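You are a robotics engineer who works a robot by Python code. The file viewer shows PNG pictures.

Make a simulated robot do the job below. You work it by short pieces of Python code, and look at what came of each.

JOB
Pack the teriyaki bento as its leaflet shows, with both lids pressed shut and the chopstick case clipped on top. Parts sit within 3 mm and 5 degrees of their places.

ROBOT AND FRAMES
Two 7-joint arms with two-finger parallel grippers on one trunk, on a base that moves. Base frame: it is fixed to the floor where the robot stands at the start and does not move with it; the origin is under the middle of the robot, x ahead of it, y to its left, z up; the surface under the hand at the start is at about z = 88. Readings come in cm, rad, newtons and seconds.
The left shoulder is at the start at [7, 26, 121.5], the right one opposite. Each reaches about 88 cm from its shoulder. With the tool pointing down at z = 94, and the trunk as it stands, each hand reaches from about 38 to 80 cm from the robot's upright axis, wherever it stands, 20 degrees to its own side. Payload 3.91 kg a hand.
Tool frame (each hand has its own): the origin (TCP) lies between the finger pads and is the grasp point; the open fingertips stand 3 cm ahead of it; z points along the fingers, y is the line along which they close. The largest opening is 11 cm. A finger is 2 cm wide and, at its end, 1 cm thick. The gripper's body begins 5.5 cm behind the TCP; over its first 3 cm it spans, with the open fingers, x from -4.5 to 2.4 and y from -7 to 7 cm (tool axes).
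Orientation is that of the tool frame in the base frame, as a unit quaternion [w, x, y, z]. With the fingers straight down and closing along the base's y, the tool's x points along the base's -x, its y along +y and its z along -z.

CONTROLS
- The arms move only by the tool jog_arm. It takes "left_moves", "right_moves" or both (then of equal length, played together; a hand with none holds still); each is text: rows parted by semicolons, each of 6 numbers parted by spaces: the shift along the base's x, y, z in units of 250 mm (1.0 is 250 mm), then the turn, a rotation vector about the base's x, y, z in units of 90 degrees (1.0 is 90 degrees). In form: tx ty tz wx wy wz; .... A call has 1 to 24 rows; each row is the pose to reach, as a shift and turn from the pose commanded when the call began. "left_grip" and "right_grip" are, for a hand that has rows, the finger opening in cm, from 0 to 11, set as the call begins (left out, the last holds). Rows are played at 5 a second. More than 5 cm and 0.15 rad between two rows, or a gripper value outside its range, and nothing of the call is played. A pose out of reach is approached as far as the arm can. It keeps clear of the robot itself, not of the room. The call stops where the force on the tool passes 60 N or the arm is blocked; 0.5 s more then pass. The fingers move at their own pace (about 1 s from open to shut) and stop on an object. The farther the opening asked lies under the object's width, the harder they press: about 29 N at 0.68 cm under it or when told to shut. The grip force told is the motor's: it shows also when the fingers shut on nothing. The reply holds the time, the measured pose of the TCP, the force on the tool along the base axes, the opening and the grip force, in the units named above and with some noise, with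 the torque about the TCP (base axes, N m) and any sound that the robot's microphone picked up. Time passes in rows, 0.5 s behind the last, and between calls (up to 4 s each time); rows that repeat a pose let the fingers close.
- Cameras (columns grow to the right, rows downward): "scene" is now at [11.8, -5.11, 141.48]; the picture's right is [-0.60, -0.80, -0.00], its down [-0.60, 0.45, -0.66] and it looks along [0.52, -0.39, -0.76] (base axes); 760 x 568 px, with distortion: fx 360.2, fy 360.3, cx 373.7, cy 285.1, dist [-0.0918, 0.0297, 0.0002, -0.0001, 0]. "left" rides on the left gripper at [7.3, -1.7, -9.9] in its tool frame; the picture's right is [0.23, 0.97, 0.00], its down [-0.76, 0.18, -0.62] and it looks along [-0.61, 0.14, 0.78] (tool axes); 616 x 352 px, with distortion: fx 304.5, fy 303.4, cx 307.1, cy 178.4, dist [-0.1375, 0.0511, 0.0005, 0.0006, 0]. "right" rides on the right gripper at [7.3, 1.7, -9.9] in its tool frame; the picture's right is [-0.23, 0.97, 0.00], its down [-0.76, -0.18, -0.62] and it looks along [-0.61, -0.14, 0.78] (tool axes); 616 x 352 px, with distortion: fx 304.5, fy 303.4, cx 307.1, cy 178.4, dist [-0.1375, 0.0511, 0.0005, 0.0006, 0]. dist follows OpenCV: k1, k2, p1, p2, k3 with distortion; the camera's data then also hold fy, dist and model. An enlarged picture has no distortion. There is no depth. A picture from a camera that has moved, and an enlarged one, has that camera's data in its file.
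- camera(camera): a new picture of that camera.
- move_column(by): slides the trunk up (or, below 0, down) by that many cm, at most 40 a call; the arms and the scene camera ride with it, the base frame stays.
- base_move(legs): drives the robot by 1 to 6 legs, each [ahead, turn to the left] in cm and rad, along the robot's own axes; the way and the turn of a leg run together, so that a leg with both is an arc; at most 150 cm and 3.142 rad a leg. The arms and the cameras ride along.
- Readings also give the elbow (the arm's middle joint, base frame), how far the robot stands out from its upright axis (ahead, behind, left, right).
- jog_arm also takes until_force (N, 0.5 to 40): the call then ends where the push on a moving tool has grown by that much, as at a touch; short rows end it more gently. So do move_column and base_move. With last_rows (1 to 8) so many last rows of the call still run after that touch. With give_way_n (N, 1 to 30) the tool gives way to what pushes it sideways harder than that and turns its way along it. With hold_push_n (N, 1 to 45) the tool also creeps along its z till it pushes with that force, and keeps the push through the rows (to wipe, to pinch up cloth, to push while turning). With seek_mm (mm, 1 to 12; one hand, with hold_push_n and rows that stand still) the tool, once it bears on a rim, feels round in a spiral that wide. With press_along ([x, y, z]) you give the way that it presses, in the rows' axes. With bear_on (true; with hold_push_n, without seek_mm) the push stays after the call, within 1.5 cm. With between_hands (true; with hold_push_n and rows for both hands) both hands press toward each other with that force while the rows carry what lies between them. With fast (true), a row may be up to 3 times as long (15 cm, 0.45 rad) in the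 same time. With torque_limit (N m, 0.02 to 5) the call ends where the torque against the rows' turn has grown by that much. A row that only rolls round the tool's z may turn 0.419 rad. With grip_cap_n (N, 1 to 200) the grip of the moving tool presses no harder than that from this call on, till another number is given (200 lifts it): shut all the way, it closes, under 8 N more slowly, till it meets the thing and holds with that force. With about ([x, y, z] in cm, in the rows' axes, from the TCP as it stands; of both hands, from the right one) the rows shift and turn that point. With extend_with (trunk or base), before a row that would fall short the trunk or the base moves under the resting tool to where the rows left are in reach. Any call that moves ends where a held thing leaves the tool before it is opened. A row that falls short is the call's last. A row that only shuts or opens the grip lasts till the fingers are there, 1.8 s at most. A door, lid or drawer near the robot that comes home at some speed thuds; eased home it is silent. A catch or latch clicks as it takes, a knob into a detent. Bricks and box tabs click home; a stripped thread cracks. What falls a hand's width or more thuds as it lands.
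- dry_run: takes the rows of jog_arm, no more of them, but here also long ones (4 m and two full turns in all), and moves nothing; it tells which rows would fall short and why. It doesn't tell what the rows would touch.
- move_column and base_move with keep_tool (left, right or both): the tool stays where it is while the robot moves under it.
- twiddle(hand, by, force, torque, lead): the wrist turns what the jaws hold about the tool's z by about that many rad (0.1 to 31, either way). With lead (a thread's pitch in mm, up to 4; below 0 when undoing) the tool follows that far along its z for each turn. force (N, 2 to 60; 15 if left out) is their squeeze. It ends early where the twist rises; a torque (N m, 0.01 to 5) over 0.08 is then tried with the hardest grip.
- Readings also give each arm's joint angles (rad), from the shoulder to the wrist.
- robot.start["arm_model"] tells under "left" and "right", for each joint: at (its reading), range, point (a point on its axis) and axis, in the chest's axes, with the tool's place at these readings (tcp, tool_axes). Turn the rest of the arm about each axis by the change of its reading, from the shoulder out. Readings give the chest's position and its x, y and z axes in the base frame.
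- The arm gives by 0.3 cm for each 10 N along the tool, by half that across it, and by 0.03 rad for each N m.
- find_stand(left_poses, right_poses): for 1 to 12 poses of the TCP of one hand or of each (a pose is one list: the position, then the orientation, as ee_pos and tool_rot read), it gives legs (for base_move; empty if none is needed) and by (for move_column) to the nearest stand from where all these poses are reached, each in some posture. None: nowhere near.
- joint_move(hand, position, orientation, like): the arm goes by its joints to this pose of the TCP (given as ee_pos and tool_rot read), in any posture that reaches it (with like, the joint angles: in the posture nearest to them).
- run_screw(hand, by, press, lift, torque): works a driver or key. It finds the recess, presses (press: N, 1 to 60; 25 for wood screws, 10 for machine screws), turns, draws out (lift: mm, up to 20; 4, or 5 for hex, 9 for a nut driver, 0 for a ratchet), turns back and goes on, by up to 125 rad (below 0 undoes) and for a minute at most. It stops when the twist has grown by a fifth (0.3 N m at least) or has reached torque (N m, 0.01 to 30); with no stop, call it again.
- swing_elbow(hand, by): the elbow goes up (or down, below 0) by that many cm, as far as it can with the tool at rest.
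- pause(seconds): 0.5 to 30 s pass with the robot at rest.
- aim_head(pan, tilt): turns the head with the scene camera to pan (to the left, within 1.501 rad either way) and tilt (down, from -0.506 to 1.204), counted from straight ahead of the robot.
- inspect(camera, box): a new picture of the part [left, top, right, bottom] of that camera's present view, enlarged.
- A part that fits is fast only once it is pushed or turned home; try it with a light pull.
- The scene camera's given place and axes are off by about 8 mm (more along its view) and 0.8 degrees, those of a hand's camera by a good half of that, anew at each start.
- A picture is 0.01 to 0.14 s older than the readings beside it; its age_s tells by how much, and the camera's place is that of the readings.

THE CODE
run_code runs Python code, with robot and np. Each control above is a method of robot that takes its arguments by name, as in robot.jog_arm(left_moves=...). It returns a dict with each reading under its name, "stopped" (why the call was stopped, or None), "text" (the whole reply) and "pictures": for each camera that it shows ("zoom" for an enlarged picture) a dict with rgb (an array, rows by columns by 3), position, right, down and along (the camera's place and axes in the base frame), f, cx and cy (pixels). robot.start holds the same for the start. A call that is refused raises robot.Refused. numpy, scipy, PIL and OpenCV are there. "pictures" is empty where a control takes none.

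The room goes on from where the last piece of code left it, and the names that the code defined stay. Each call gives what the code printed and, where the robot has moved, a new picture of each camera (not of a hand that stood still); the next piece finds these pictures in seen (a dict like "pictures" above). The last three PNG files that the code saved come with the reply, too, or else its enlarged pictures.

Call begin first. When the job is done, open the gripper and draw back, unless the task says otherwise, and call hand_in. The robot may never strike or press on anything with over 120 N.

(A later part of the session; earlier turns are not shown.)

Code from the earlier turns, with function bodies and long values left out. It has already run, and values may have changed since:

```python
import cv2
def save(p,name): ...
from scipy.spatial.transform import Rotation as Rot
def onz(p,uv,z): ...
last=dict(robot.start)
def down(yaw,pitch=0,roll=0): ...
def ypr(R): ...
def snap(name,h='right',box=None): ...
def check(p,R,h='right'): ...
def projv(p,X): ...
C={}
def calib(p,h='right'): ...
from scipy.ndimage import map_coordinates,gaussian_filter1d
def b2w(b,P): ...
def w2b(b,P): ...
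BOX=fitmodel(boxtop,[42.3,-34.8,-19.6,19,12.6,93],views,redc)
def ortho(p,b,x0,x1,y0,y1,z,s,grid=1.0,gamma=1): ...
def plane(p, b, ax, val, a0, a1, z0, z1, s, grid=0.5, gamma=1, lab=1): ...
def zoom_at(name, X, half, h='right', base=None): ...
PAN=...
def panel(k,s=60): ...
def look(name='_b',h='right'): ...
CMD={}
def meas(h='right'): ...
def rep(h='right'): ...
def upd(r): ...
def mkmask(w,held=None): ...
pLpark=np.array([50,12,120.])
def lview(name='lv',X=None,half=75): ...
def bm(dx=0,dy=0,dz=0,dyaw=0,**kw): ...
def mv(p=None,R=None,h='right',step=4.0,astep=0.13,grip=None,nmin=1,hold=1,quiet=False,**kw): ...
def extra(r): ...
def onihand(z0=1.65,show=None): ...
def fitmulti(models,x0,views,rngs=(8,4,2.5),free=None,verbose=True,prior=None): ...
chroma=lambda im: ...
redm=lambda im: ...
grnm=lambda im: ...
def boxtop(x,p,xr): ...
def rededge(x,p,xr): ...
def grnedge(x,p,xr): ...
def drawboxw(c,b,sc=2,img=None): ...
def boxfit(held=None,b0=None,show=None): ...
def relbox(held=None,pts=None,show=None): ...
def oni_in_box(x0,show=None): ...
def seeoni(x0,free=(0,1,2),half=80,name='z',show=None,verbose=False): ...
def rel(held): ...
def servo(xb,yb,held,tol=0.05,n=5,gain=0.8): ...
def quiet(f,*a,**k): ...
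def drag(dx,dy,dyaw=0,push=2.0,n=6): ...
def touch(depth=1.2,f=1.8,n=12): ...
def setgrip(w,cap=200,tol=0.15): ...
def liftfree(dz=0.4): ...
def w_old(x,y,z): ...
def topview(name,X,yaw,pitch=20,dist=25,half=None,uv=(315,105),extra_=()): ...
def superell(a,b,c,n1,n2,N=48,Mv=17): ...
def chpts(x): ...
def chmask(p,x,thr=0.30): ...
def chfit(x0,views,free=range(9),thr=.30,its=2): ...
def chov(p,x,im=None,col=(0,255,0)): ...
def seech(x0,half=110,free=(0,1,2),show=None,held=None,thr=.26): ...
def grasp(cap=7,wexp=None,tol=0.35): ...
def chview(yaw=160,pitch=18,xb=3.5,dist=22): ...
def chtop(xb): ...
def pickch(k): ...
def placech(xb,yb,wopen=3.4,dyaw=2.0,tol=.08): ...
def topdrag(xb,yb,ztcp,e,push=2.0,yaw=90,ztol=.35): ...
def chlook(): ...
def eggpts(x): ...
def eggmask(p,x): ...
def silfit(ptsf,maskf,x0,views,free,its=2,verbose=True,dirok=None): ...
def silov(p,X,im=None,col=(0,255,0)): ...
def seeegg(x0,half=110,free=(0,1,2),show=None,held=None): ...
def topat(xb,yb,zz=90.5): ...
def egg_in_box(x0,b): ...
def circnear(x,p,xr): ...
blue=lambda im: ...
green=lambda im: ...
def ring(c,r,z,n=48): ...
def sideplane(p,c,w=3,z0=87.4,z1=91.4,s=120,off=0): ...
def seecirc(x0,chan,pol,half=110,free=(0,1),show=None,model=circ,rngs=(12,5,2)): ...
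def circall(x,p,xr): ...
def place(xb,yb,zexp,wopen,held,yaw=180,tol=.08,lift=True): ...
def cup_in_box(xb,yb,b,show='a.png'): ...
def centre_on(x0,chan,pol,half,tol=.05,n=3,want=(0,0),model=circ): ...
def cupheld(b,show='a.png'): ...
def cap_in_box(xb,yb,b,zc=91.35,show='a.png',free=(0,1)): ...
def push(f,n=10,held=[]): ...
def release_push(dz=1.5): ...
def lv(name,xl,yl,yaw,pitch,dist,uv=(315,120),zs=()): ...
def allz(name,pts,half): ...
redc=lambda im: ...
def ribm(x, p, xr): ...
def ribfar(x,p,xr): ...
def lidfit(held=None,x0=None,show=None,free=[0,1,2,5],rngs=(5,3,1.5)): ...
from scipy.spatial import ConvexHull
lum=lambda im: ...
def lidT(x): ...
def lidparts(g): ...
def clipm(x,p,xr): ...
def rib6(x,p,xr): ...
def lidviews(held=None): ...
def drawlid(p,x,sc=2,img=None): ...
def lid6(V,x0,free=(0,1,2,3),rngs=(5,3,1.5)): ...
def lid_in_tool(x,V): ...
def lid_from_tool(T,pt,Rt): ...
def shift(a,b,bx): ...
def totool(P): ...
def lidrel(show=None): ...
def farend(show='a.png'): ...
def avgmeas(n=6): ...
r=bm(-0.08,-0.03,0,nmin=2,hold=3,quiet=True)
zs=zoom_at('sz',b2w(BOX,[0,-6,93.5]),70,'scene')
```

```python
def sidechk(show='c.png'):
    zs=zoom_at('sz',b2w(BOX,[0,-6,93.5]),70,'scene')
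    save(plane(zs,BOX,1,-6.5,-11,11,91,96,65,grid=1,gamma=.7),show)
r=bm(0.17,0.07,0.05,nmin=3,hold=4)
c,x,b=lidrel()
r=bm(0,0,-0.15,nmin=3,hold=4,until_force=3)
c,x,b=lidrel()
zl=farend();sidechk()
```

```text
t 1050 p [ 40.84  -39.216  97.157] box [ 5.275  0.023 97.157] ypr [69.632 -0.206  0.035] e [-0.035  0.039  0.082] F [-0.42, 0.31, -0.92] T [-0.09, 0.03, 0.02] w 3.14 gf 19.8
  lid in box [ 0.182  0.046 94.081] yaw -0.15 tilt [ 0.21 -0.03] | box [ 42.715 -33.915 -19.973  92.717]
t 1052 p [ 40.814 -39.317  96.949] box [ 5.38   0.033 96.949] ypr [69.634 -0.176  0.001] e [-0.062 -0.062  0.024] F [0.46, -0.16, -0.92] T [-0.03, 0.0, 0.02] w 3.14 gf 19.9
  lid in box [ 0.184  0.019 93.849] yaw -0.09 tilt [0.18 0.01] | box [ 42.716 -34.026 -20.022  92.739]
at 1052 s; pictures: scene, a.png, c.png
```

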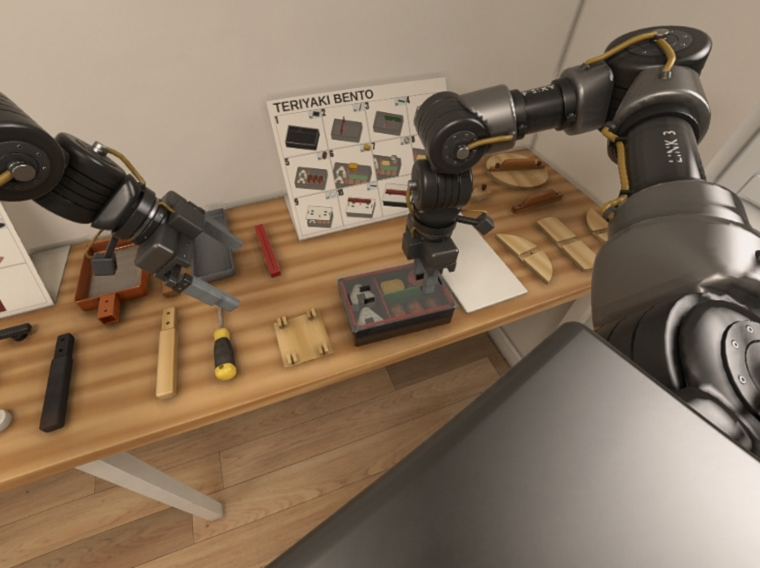

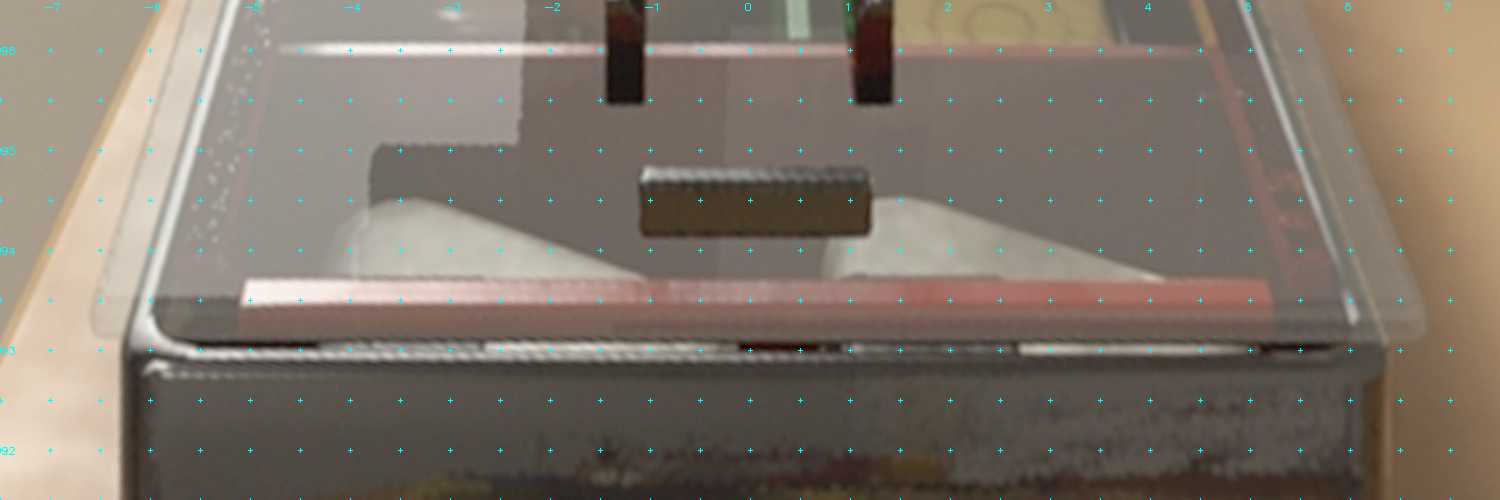

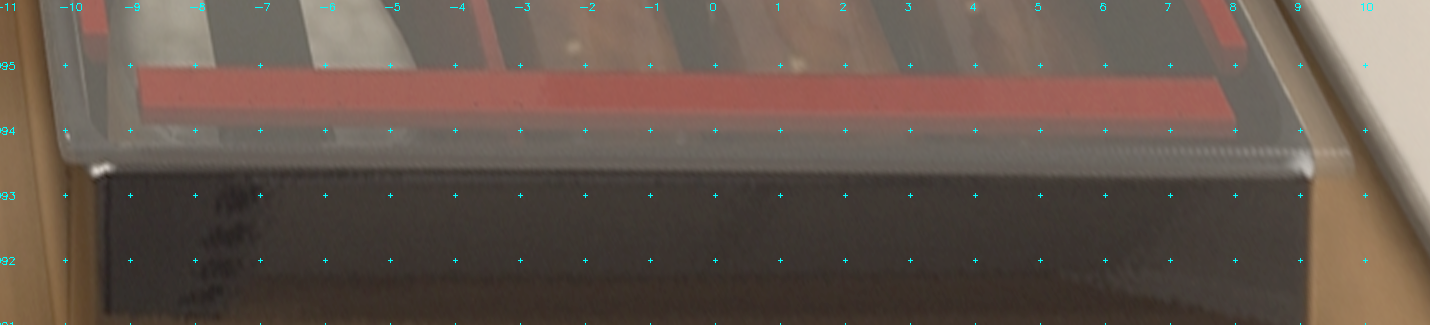

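```python
s=touch(0.9,3.0,14)
c,x,b=lidrel()
zl=farend();sidechk()
```

```text
>> ['stopped in row 8 (right hand): the force on the tool changed by as much as was asked']
t 1054 p [ 40.845 -39.373  96.643] box [ 5.421  0.081 96.643] ypr [69.658 -0.264 -0.006] e [-0.031 -0.117  0.   ] F [-0.3, 0.4, -1.8] T [-0.03, 0.03, -0.01] w 3.14 gf 20.1
  lid in box [ 0.244  0.053 93.587] yaw -0.05 tilt [0.27 0.02] | box [ 42.735 -34.008 -20.04   92.703]
at 1054 s; pictures: scene, a.png, c.png
```

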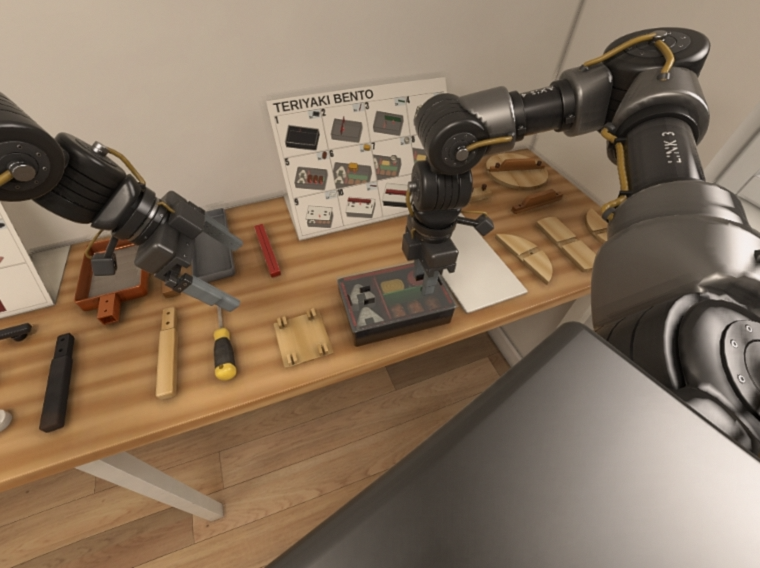

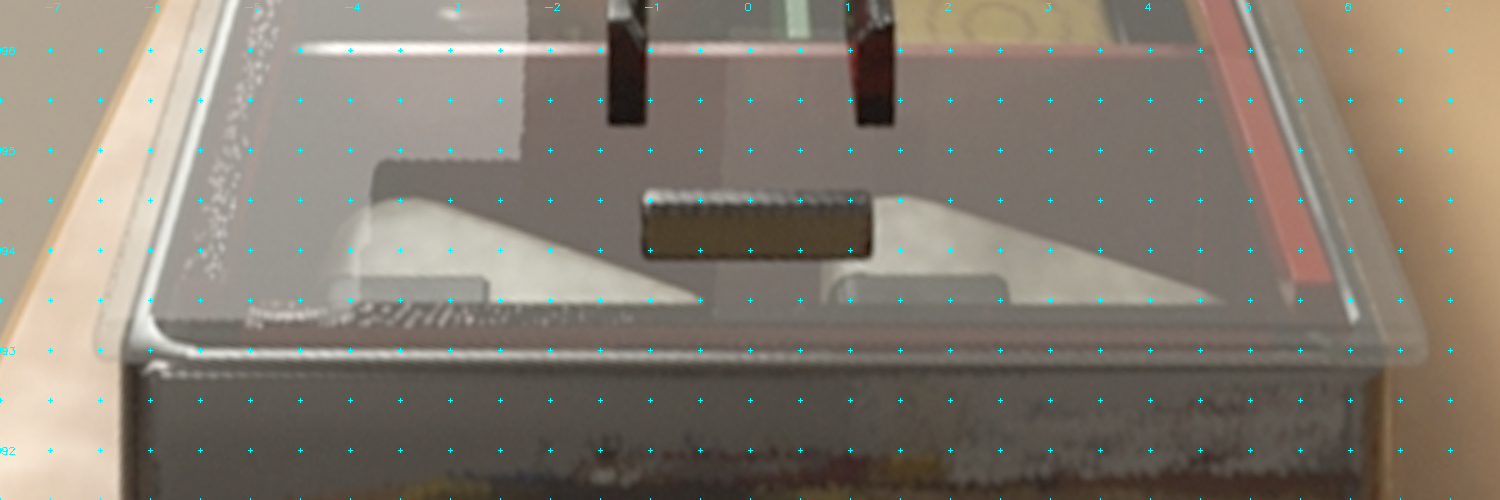

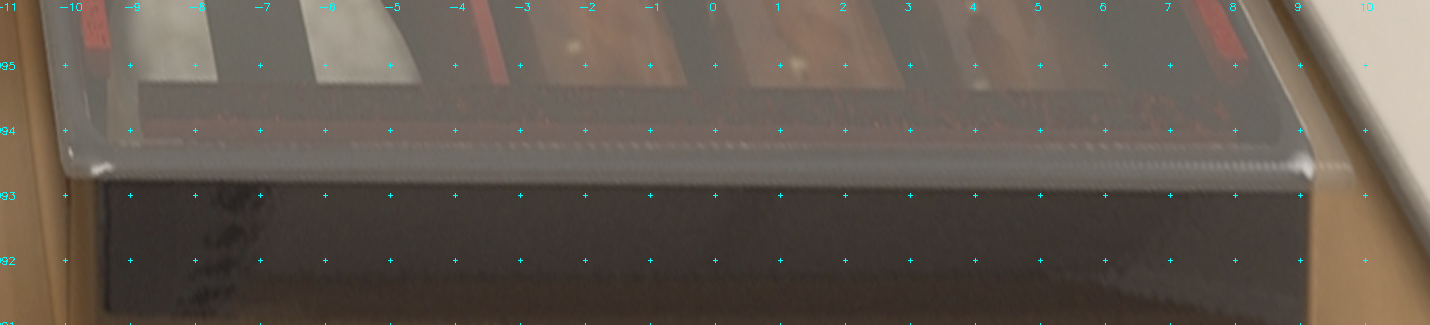

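```python
r=push(2,n=10,held=None)
pt,Rt=meas();CMD['right']=[pt,CMD['right'][1]];rep()
setgrip(4.2);liftfree()
bm(0,0,3.0,nmin=6,hold=2)
zl=farend();sidechk()
```

```text
push 2 F [-0.02, -0.23, 0.73] pos [40.73, -39.31, 96.65] rel None
t 1056 p [ 40.767 -39.352  96.68 ] box [ 5.428  0.001 96.68 ] ypr [69.631 -0.147  0.002] e [0. 0. 0.] F [-0.02, -0.23, 0.73] T [-0.11, 0.02, -0.02] w 3.14 gf 19.4
  >> ['heard: snap']
  grip 4.24 gf 0.4 F [0.33, -0.18, 2.26]
  lift test F [0.13, -0.31, 0.1]
t 1061 p [ 40.68  -39.275  99.855] box [ 5.385 -0.108 99.855] ypr [69.62  -0.157  0.03 ] e [-0.088  0.078 -0.225] F [-0.46, -0.46, -0.56] T [-0.01, 0.0, 0.02] w 4.23 gf 0.2
at 1061 s; pictures: scene, right, a.png, c.png
```

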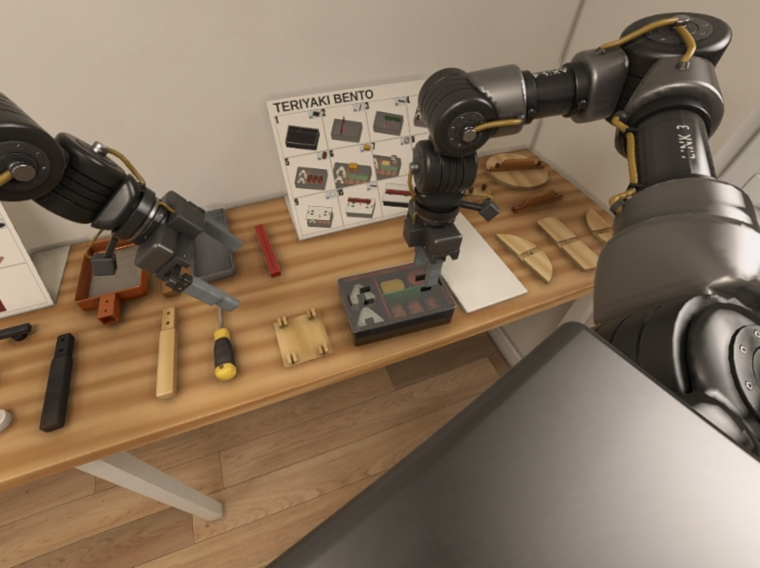

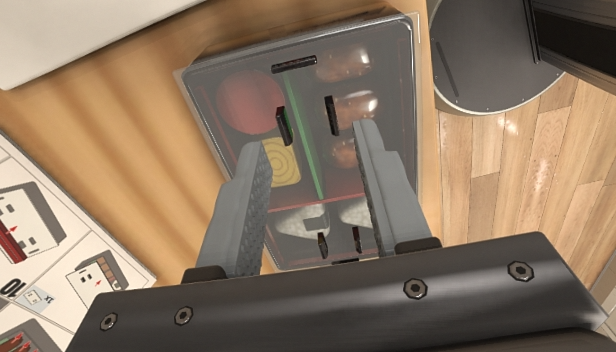

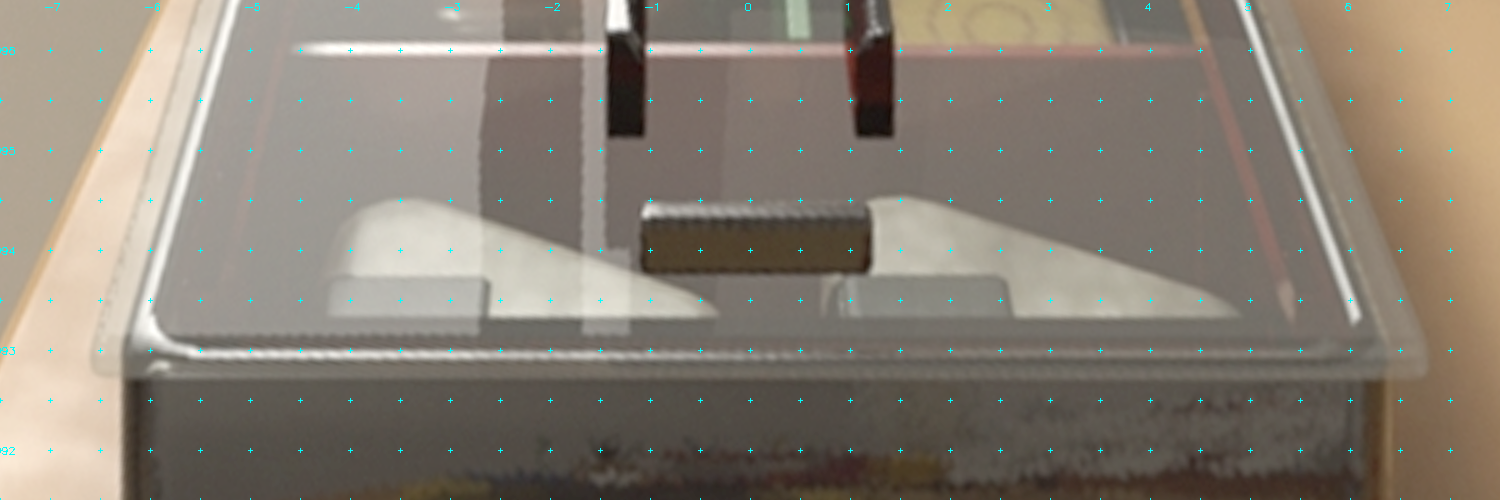

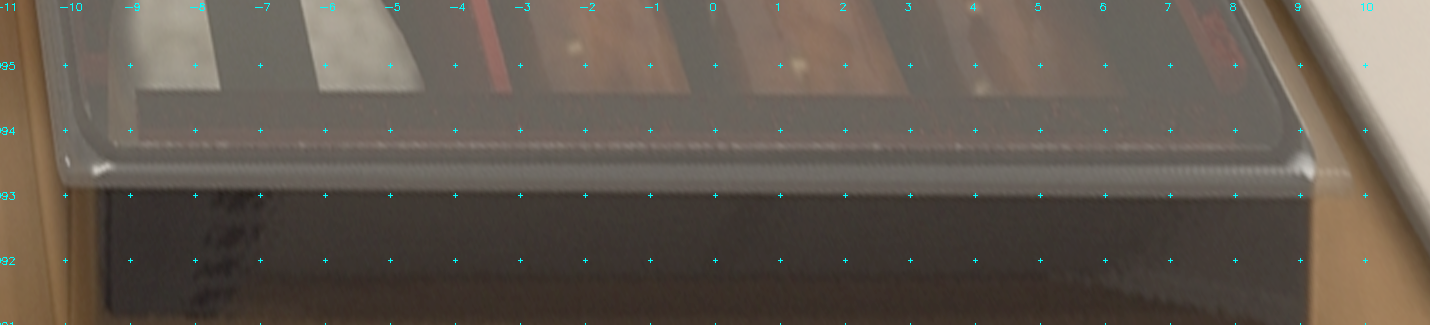

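```python
setgrip(0)
mv(b2w(BOX,[0,0,99.5]),down(90+BOX[2]),quiet=True)
r=mv(b2w(BOX,[0,0,97.4]),nmin=8,hold=2,until_force=4,quiet=True);assert not r['stopped']
s=touch(1.4,2.0,14);assert s
for f in (5,12,20):
    r=push(f,held=None)
zl=farend();sidechk()
release_push(2.5)
```

```text
grip 0.0 gf 23.1 F [-0.03, -0.12, -0.15]
  >> ['stopped in row 9 (right hand): the force on the tool changed by as much as was asked']
t 1068 p [ 42.694 -34.245  96.531] box [-0.03   0.068 96.531] ypr [70.256 -0.082  0.097] e [0.074 0.005 0.   ] F [0.5, -0.1, 0.7] T [-0.01, 0.02, 0.0] w 0.0 gf 22.2
 push 5 F [-0.41, -0.19, 4.75] pos [42.7, -34.23, 96.6] rel None
 push 12 F [-0.56, -1.39, 11.24] pos [42.7, -34.23, 96.59] rel None
 push 20 F [-0.64, -2.66, 19.19] pos [42.7, -34.22, 96.59] rel None
t 1077 p [ 42.688 -34.179  98.403] box [-0.09   0.04  98.403] ypr [70.211 -0.144  0.044] e [0. 0. 0.] F [-0.3, -0.26, 0.19] T [-0.01, -0.01, -0.05] w 0.0 gf 22.7
at 1077 s; pictures: scene, right, a.png, c.png
```

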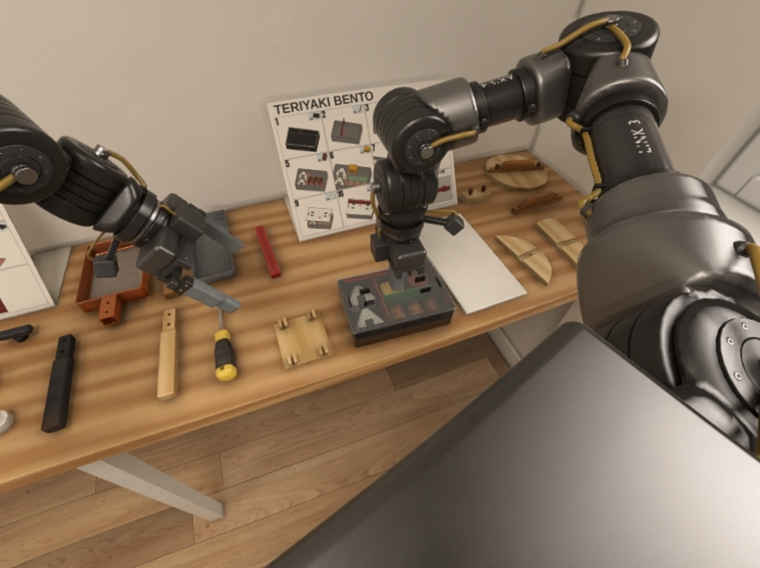

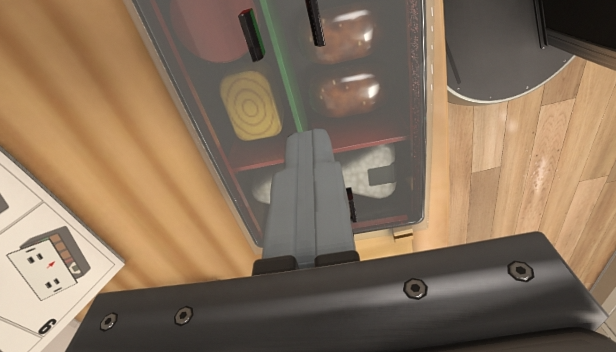

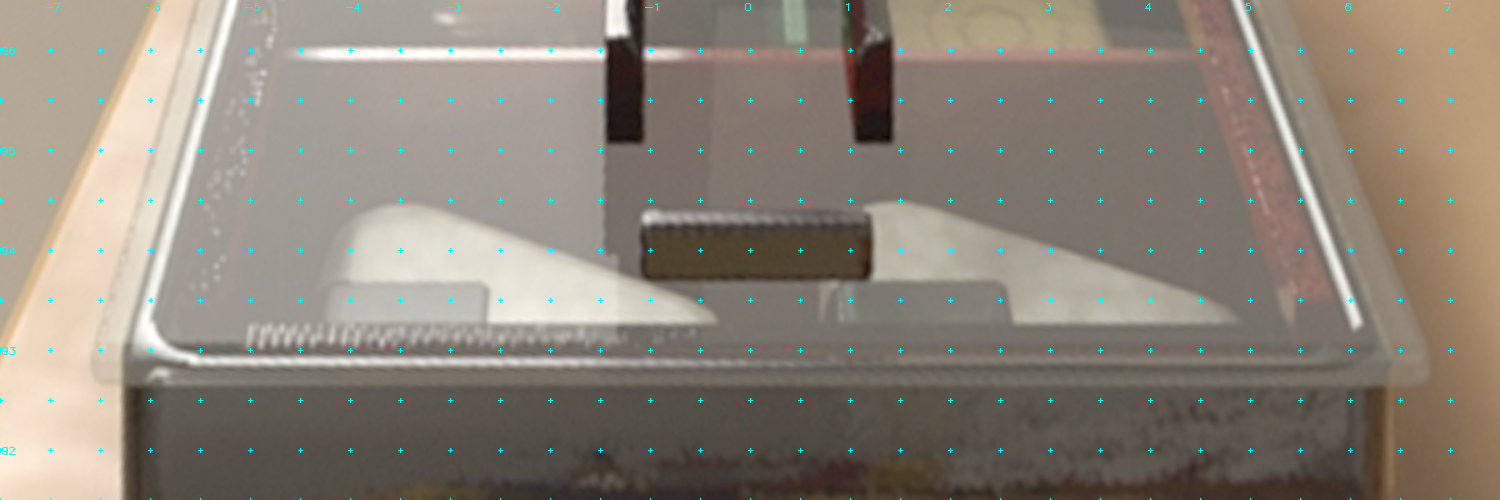

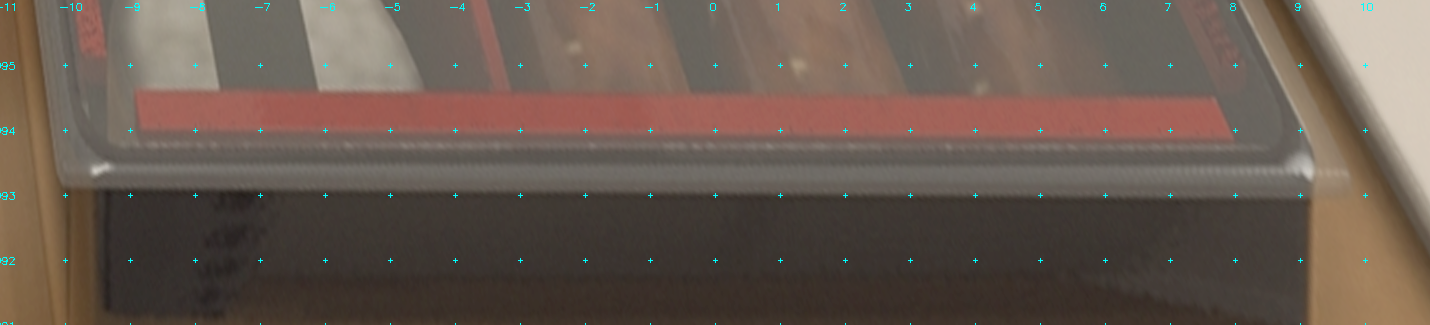

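```python
mv(CMD['right'][0]*[1,1,0]+[0,0,103],nmin=3,quiet=True)
mv(pLpark,h='left',quiet=True)
print(PAN.keys())
ks=[k for k in PAN if k>=10]
for i,k in enumerate(ks[:3]): save(panel(k,80),'p%d.png'%i)
for xy in ((74.4,-21.4),(73,-21.1),(72,-20.9),(70,-20.4)):
    print(xy,[np.round(check(np.r_[xy,zz],down(166.5)),3) for zz in(91.3,95,100)])
print(last['chest position'])
```

```text
dict_keys([1, 2, 3, 4, 5, 6, 7, 8, 9, 10, 11, 12])
Traceback (most recent call last):
  File "code158", line 6, in <module>
    for i,k in enumerate(ks[:3]): save(panel(k,80),'p%d.png'%i)
                                       ~~~~~^^^^^^
  File "code24", line 17, in panel
    a,b=PAN[k];return rect(C['L%d'%k],LO+(a-5.5)*lex+(b+4.5)*ley,lex,-ley,11,9,s)
                           ~^^^^^^^^^
KeyError: 'L11'
at 1080 s; pictures: scene, right, left, p0.png
```

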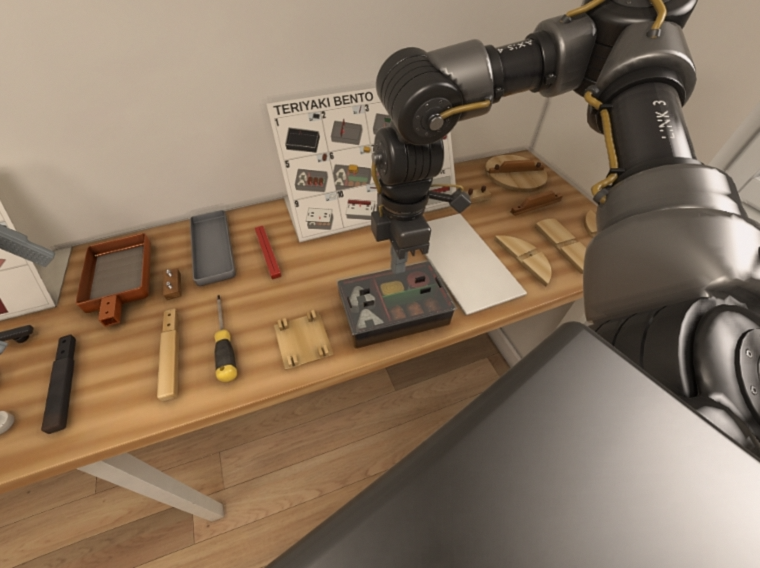

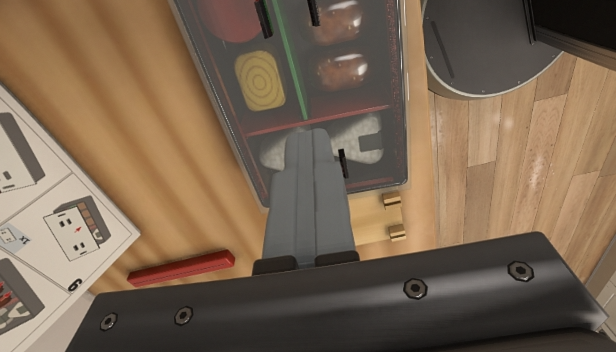

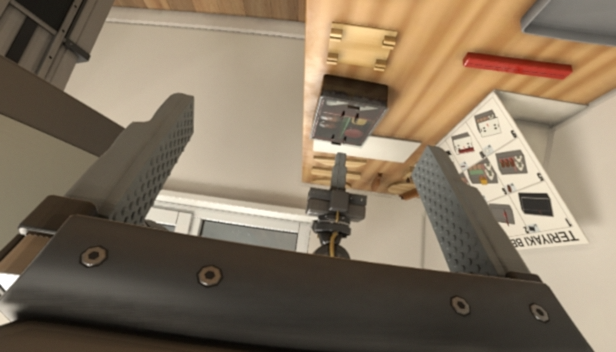

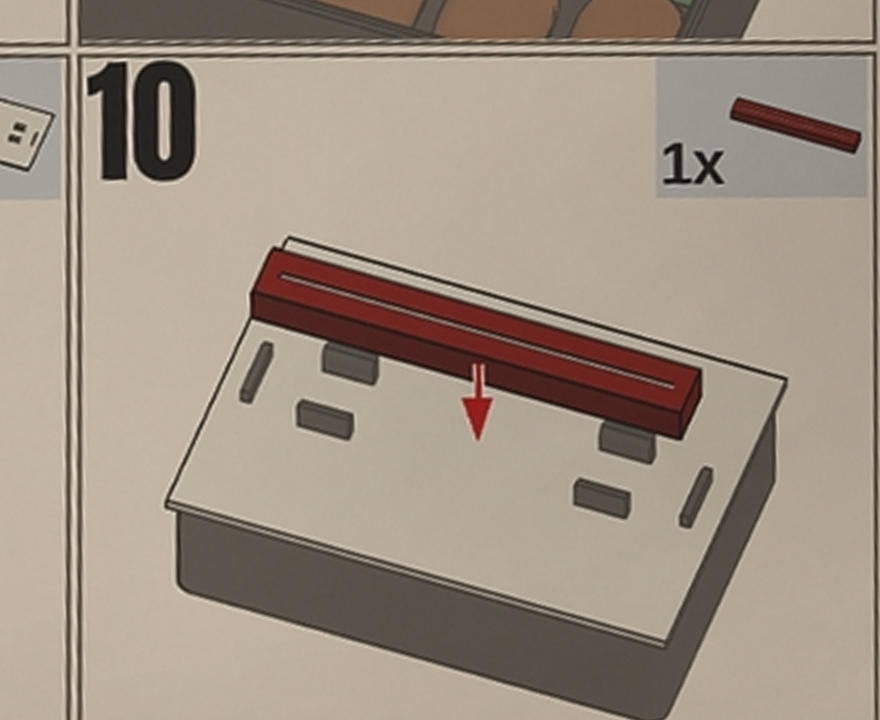

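```python
for xy in ((74.4,-21.4),(73,-21.1),(72,-20.9),(70,-20.4)):
    print(xy,[np.round(check(np.r_[xy,zz],down(166.5)),3) for zz in(91.3,95,100)])
print(last['chest position'],last['stands out'])
print([k for k in C if k.startswith('L')])
o=onz(C['l0'],np.array([[122.,168],[44,0]]),89.2);print(o)
```

```text
(74.4, -21.4) [array([2.758, 0.   ]), array([2.497, 0.   ]), array([2.425, 0.   ])]
(73, -21.1) [array([1.727, 0.   ]), array([1.471, 0.   ]), array([1.409, 0.   ])]
(72, -20.9) [array([0.993, 0.   ]), array([0.741, 0.   ]), array([0.686, 0.   ])]
(70, -20.4) [array([0.009, 0.079]), array([0.007, 0.121]), array([0.006, 0.11 ])]
[-0.05, 0.03, 124.81] [60.5, 28.4, 50.3, 61.5]
['L1', 'L2', 'L5', 'L6', 'L3', 'L4', 'L7', 'L8', 'L9', 'L10']
[[ 64.455 -19.781  89.2  ]
 [ 79.379 -23.529  89.2  ]]
at 1080 s; pictures: none, as the robot has not moved
```

```python
setgrip(5)
mv(b2w(BOX,[-8,8,106]),down(120),quiet=True)
mv([60,-20,104],down(166),quiet=True)
r=upd(robot.base_move(legs=[[5,0]]));extra(r)
print(r['stopped'],r['robot x, y, heading'],r['chest position'])
for h in('left','right'):
    pt,Rt=meas(h);CMD[h]=[pt,Rt]
print(CMD['right'][0],ypr(CMD['right'][1]))
print([np.round(check(np.r_[72.6,-21.8,zz],down(166)),3) for zz in(91.3,95,100)])
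print([np.round(check(b2w(BOX,[0,0,zz]),down(70)),3) for zz in(96.5,102)])
```

```text
grip 4.99 gf 0.1 F [0.01, 0.1, 0.21]
None [4.84, -0.06, 0.001] [5.23, -0.08, 124.52]
[ 65.278 -20.062 103.891] [165.846  -0.41    0.132]
[array([0.002, 0.312]), array([0.002, 0.307]), array([0.002, 0.301])]
[array([0.003, 0.152]), array([0.003, 0.109])]
at 1088 s; pictures: scene, right, left
```

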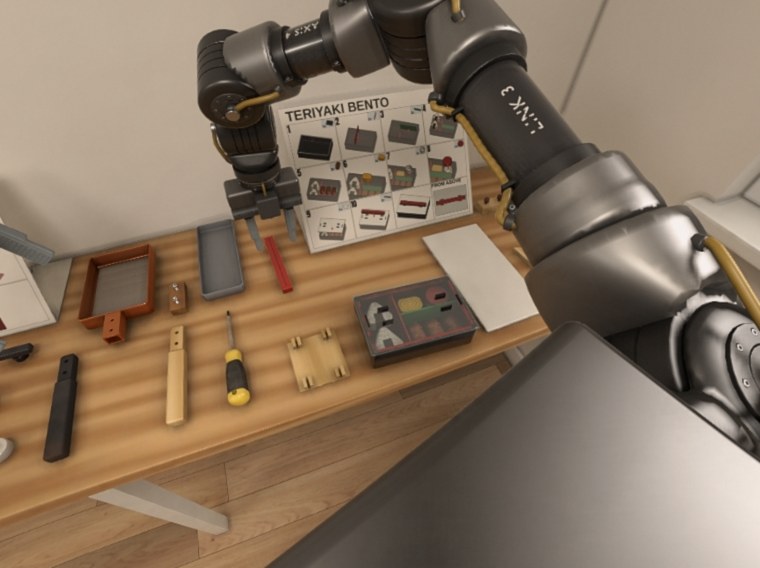

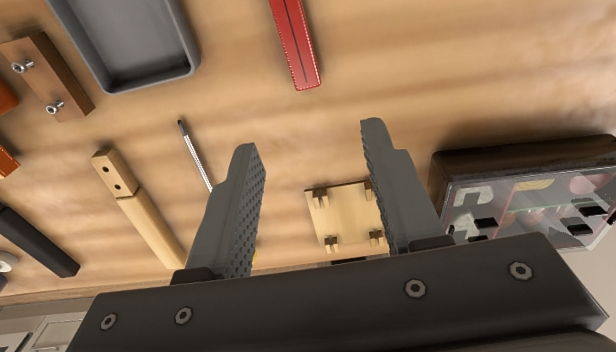

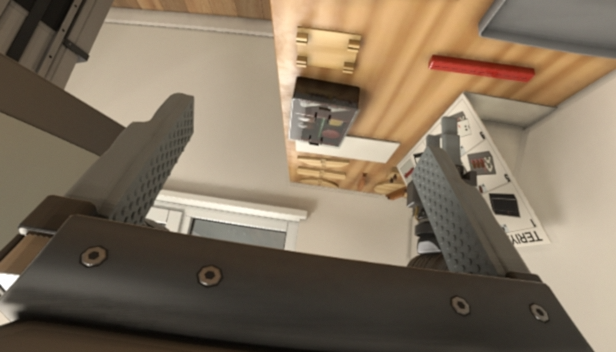

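```python
c=look('k0');c['gm']=mkmask(5);K=[c]
z=zoom_at('k0z',[67,-20.5,89],90);z['gm']=c['gm'];K.append(z)
mv([72.6,-21.8,104],down(166),hold=2,step=2,quiet=True)
c=look('k1');c['gm']=mkmask(5);K.append(c)
for j,X in enumerate(([66,-20.2,89],[73,-21.8,89],[79,-23.4,89])):
    z=zoom_at('k1z%d'%j,X,70);z['gm']=c['gm'];K.append(z)
CS=np.array([72.6,-21.8,-14+90,16.8,2.2,89.3])
save(ortho(C['k1'],CS,-10,10,-3,3,89.3,70,grid=1),'a.png')
zl=lview(X=[72.6,-21.8,89],half=80);save(zl['rgb'][::-1,::-1],'b.png')
```

```text
at 1089 s; pictures: scene, right, a.png, b.png
```

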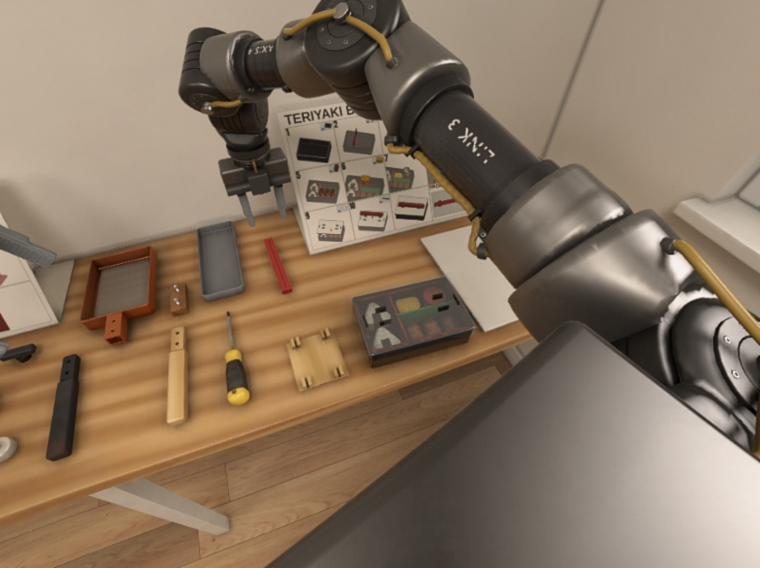

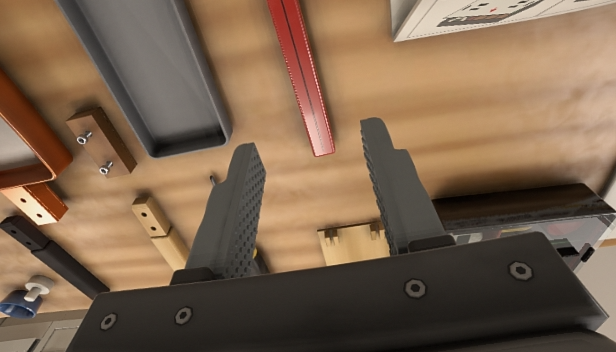

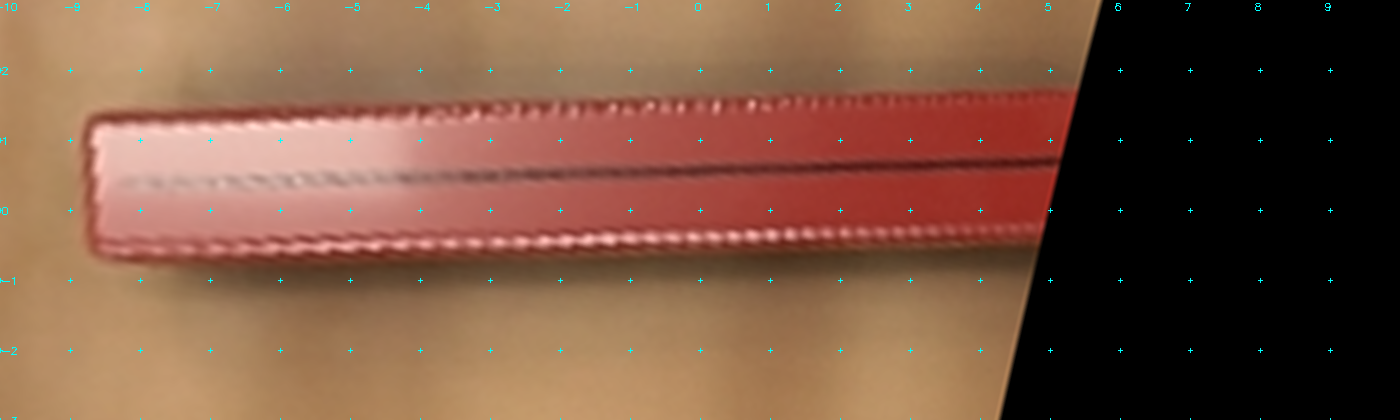

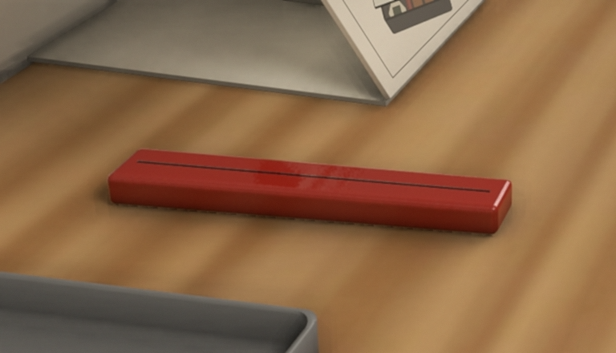

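```python
mv([72.6,-21.2,104],down(167,17),hold=2,quiet=True)
c=look('k2');c['gm']=mkmask(5);K.append(c)
for j,X in enumerate(([66,-19.7,89],[73,-21.2,89],[80,-22.8,89])):
    z=zoom_at('k2z%d'%j,X,60);z['gm']=c['gm'];K.append(z)
CS=np.array([72.5,-21.2,77.4,16.8,2.2,89.3])
def casem(x,p,xr):
    # x: cx,cy,yaw,ztop,pitch,roll,L,W,H ; silhouette of a box with rounded edges
    def pts(x):
        L,W,H=x[6:9] if len(x)>6 else CSZ;r=.12;out=[]
        for sx in(-1,1):
            for sy in(-1,1):
                for sz in(-1,1):
                    c=np.array([sx*(L/2-r),sy*(W/2-r),-H/2+sz*(H/2-r)])
                    for d in((1,0,0),(0,1,0),(0,0,1),(.707,.707,0),(.707,0,.707),(0,.707,.707)): out.append(c+r*np.array(d)*[sx,sy,sz])
        o,R=lidT(x);return o+np.array(out)@R.T
    W=pts(x);Wr=pts(xr);d=(Wr-np.array(p['position']))@np.array([p['right'],p['down'],p['along']]).T
    h=ConvexHull(d[:,:2]/np.maximum(d[:,2:],.5)).vertices;A=[];B=[];Cc=[];cen=W.mean(0)
    for i,j in zip(h,np.roll(h,-1)):
        L=np.linalg.norm(Wr[i]-Wr[j])
        if L<1.0: continue
        s=np.linspace(.15/L,1-.15/L,max(8,int(L/.4)));t=(W[j]-W[i])/L
        X=W[i]+s[:,None]*(W[j]-W[i]);n=(X-cen)-((X-cen)@t)[:,None]*t;n/=np.linalg.norm(n,axis=1)[:,None]
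        A.append(X);B.append(X+.05*t);Cc.append(X+.05*n)
    return np.concatenate(A),np.concatenate(B),np.concatenate(Cc)
redn=lambda im: 200*(im[...,0]-im[...,1])/(im[...,0]+im[...,1]+20)
CM=[(casem,redn,-1,3)]
xk=fitmulti(CM,[72.5,-21.2,77.4,89.3,0,0,16.8,2.2,1.4],K+[zl],rngs=(8,4,2),free=[0,1,2,3,6,7,8])
xk2=fitmulti(CM,xk,K,rngs=(4,2),free=[0,1,2,3,6,7])
def drawcase(p,x,sc=2):
    X=casem(x,p,x)[0];im=cv2.resize(p['rgb'],None,fx=sc,fy=sc,interpolation=cv2.INTER_CUBIC)
    for u in projv(p,X):
        if abs(u[0])<5000 and abs(u[1])<5000: cv2.circle(im,tuple(np.round(((u+.5)*sc-.5)*16).astype(int)),20,(0,255,0),-1,cv2.LINE_AA,4)
    return im
save(np.vstack([drawcase(K[-3],xk2,1),drawcase(K[-1],xk2,1),drawcase(zl,xk,1)]),'a.png')
```

```text
fit [ 72.379 -21.171  77.067  89.008   0.      0.     17.072   2.062   1.429] n 596 med 0.592
  fit [ 72.906 -21.581  77.401  92.265   0.      0.     14.961   1.858   1.429] n 431 med 0.357
at 1091 s; pictures: scene, right, a.png
```

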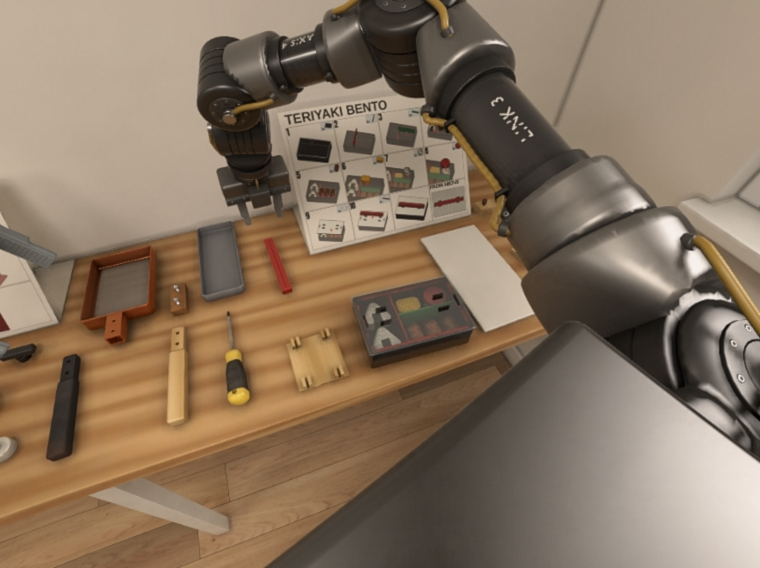

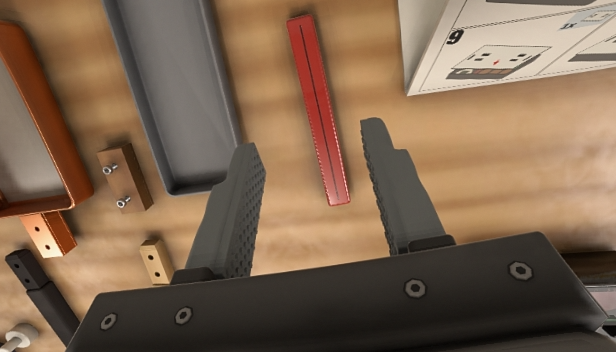

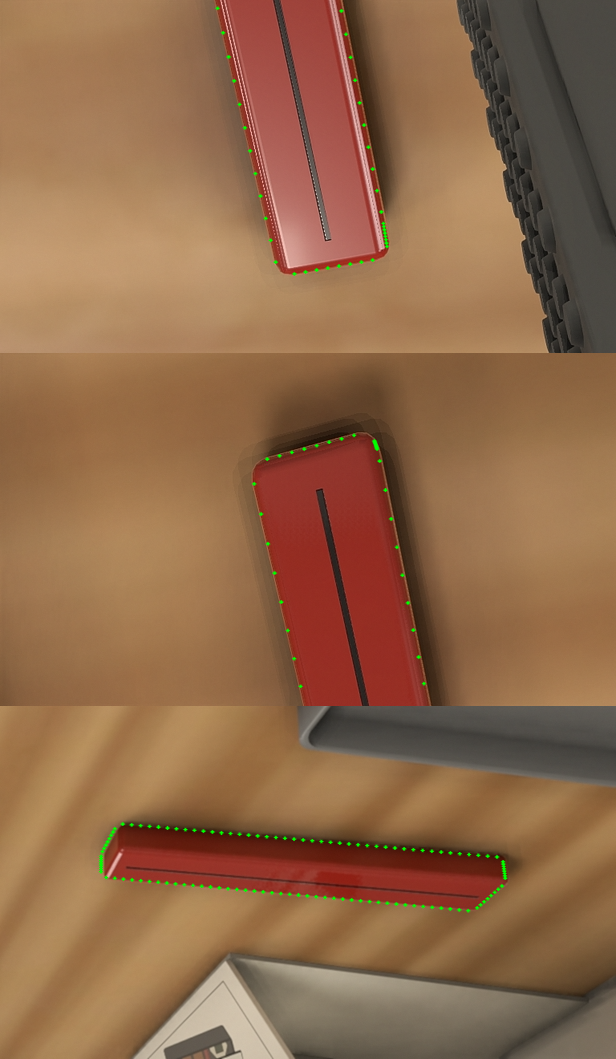

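```python
K2=K[-4:]
xk=fitmulti(CM,[72.4,-21.2,77.3,89.28,0,0,16.85,2.1,1.42],K2,rngs=(5,3,2),free=[0,1,2,6,7])
CSZ=xk[6:9].copy();CS=xk[:6].copy()
# black line ends
def line_ends(z,x,sgn):
    o,R=lidT(x);s=np.arange(6.5,8.3,.005)*sgn;P=o+np.outer(s,R[:,0])
    prof=np.min([map_coordinates(z['rgb'][...,0].astype(float),projv(z,P+dy*R[:,1])[:,::-1].T,order=1) for dy in np.arange(-.12,.121,.02)],0)
    d=gaussian_filter1d(prof,4,order=1);return s[d.argmax()]
print(line_ends(K2[1],CS,-1),line_ends(K2[3],CS,1))
Rk=down(CS[2]+90)
setgrip(4.0)
mv(np.r_[CS[:2],99],Rk,hold=2,step=2,quiet=True)
r=mv(np.r_[CS[:2],94.5],nmin=8,hold=2,until_force=4);assert not r['stopped']
def caseviews(held=None):
    c=look('kf');c['gm']=mkmask(last['right_grip_width'],held);V=[c]
    for bx in [[200,0,400,114],[230,90,400,187],[260,170,400,250],[270,205,380,268]]:
        z=calib(snap('_z',box=bx));z['gm']=c['gm'];V.append(z)
    return V
def case6(V,x0,free=(0,1,2),rngs=(6,3,2)):
    x=fitmulti(CM,x0,V,rngs=rngs,free=list(free),prior=np.array([1,1,2,.1,2,2])[list(free)])
    o,R=lidT(x);pt,Rt=V[0]['tool'];print('  tcp in case',R.T@(pt-o),'yaw',((ypr(Rt)[0]-x[2]+45)%90-45).round(2));return x
V=caseviews();xk=case6(V,CS)
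save(np.vstack([drawcase(V[1],xk,1),drawcase(V[3],xk,1)]),'a.png')
```

```text
fit [ 72.397 -21.289  77.486  89.28    0.      0.     16.89    2.138   1.42 ] n 218 med 0.137
-7.839999999999971 7.799999999999972
  grip 4.0 gf 0.0 F [-0.06, 0.07, -0.3]
t 1096 p [ 72.126 -21.105  94.61 ] box [-22.432  23.243  94.61 ] ypr [167.521   0.322   0.307] e [-0.27   0.184  0.11 ] F [0.18, 0.16, -0.08] T [-0.01, 0.02, 0.01] w 4.0 gf 0.0
  fit [ 72.241 -21.217  77.353  89.28    0.      0.   ] n 212 med 0.246
  tcp in case [-0.136  0.084  5.33 ] yaw 0.17
at 1096 s; pictures: scene, right, a.png
```

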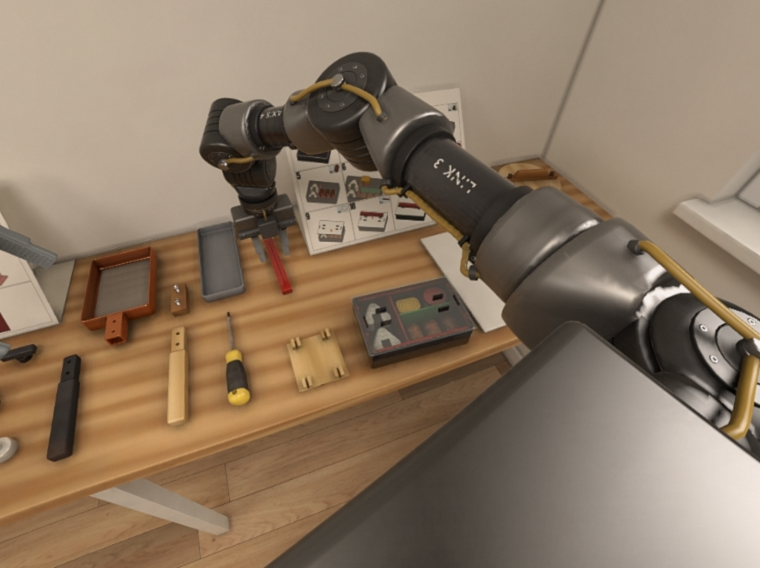

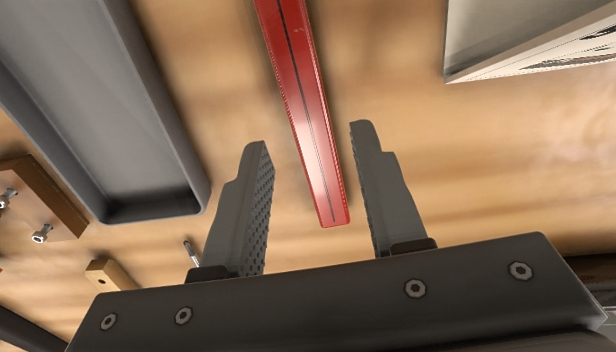

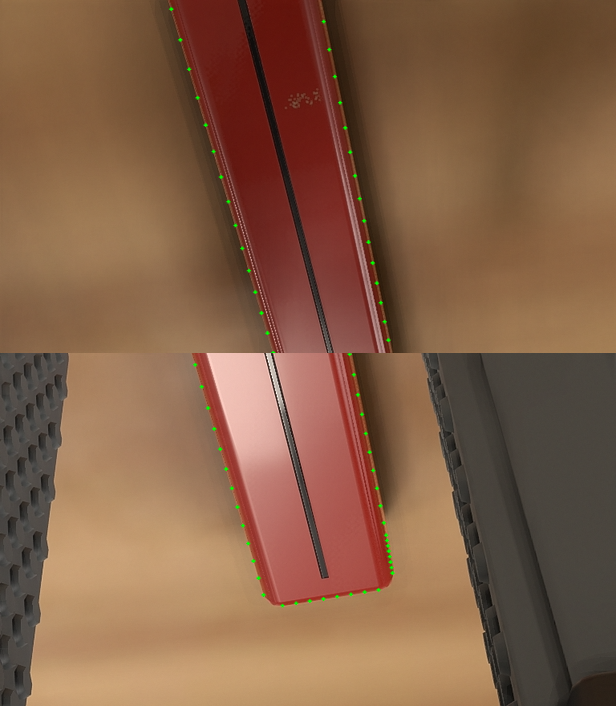

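```python
r=mv(CMD['right'][0]*[1,1,0]+[0.1,-0.1,91.7],nmin=10,hold=2,until_force=3);assert not r['stopped']
s=touch(1.2,1.8,16);assert s
zt=avgmeas()[0][2];print('table touch',zt)
bm(0,0,0.22,nmin=3,hold=4)
V=caseviews();xk=case6(V,xk)
save(np.vstack([drawcase(V[1],xk,1),drawcase(V[4],xk,1)]),'a.png')
```

```text
t 1098 p [ 72.198 -21.348  91.853] box [-22.228  23.393  91.853] ypr [167.496   0.304   0.196] e [-0.299  0.041  0.153] F [0.19, -0.35, -0.07] T [0.02, 0.03, 0.01] w 4.0 gf 0.1
  >> ['stopped in row 12 (right hand): the force on the tool changed by as much as was asked']
t 1102 p [ 72.232 -21.364  90.998] box [-22.225  23.43   90.998] ypr [167.512   0.37    0.235] e [-0.265  0.025  0.   ] F [1.2, 0.8, -0.4] T [0.04, -0.04, -0.02] w 4.0 gf 0.0
table touch 90.99810338631903
t 1103 p [ 72.209 -21.356  91.221] box [-22.224  23.406  91.221] ypr [167.488   0.355   0.3  ] e [-0.288  0.033  0.002] F [-0.03, 0.11, -0.08] T [-0.01, 0.0, -0.01] w 4.0 gf 0.1
  fit [ 72.234 -21.252  77.097  89.28    0.      0.   ] n 171 med 0.587
  tcp in case [-0.001 -0.107  1.941] yaw 0.39
at 1103 s; pictures: scene, right, a.png
```

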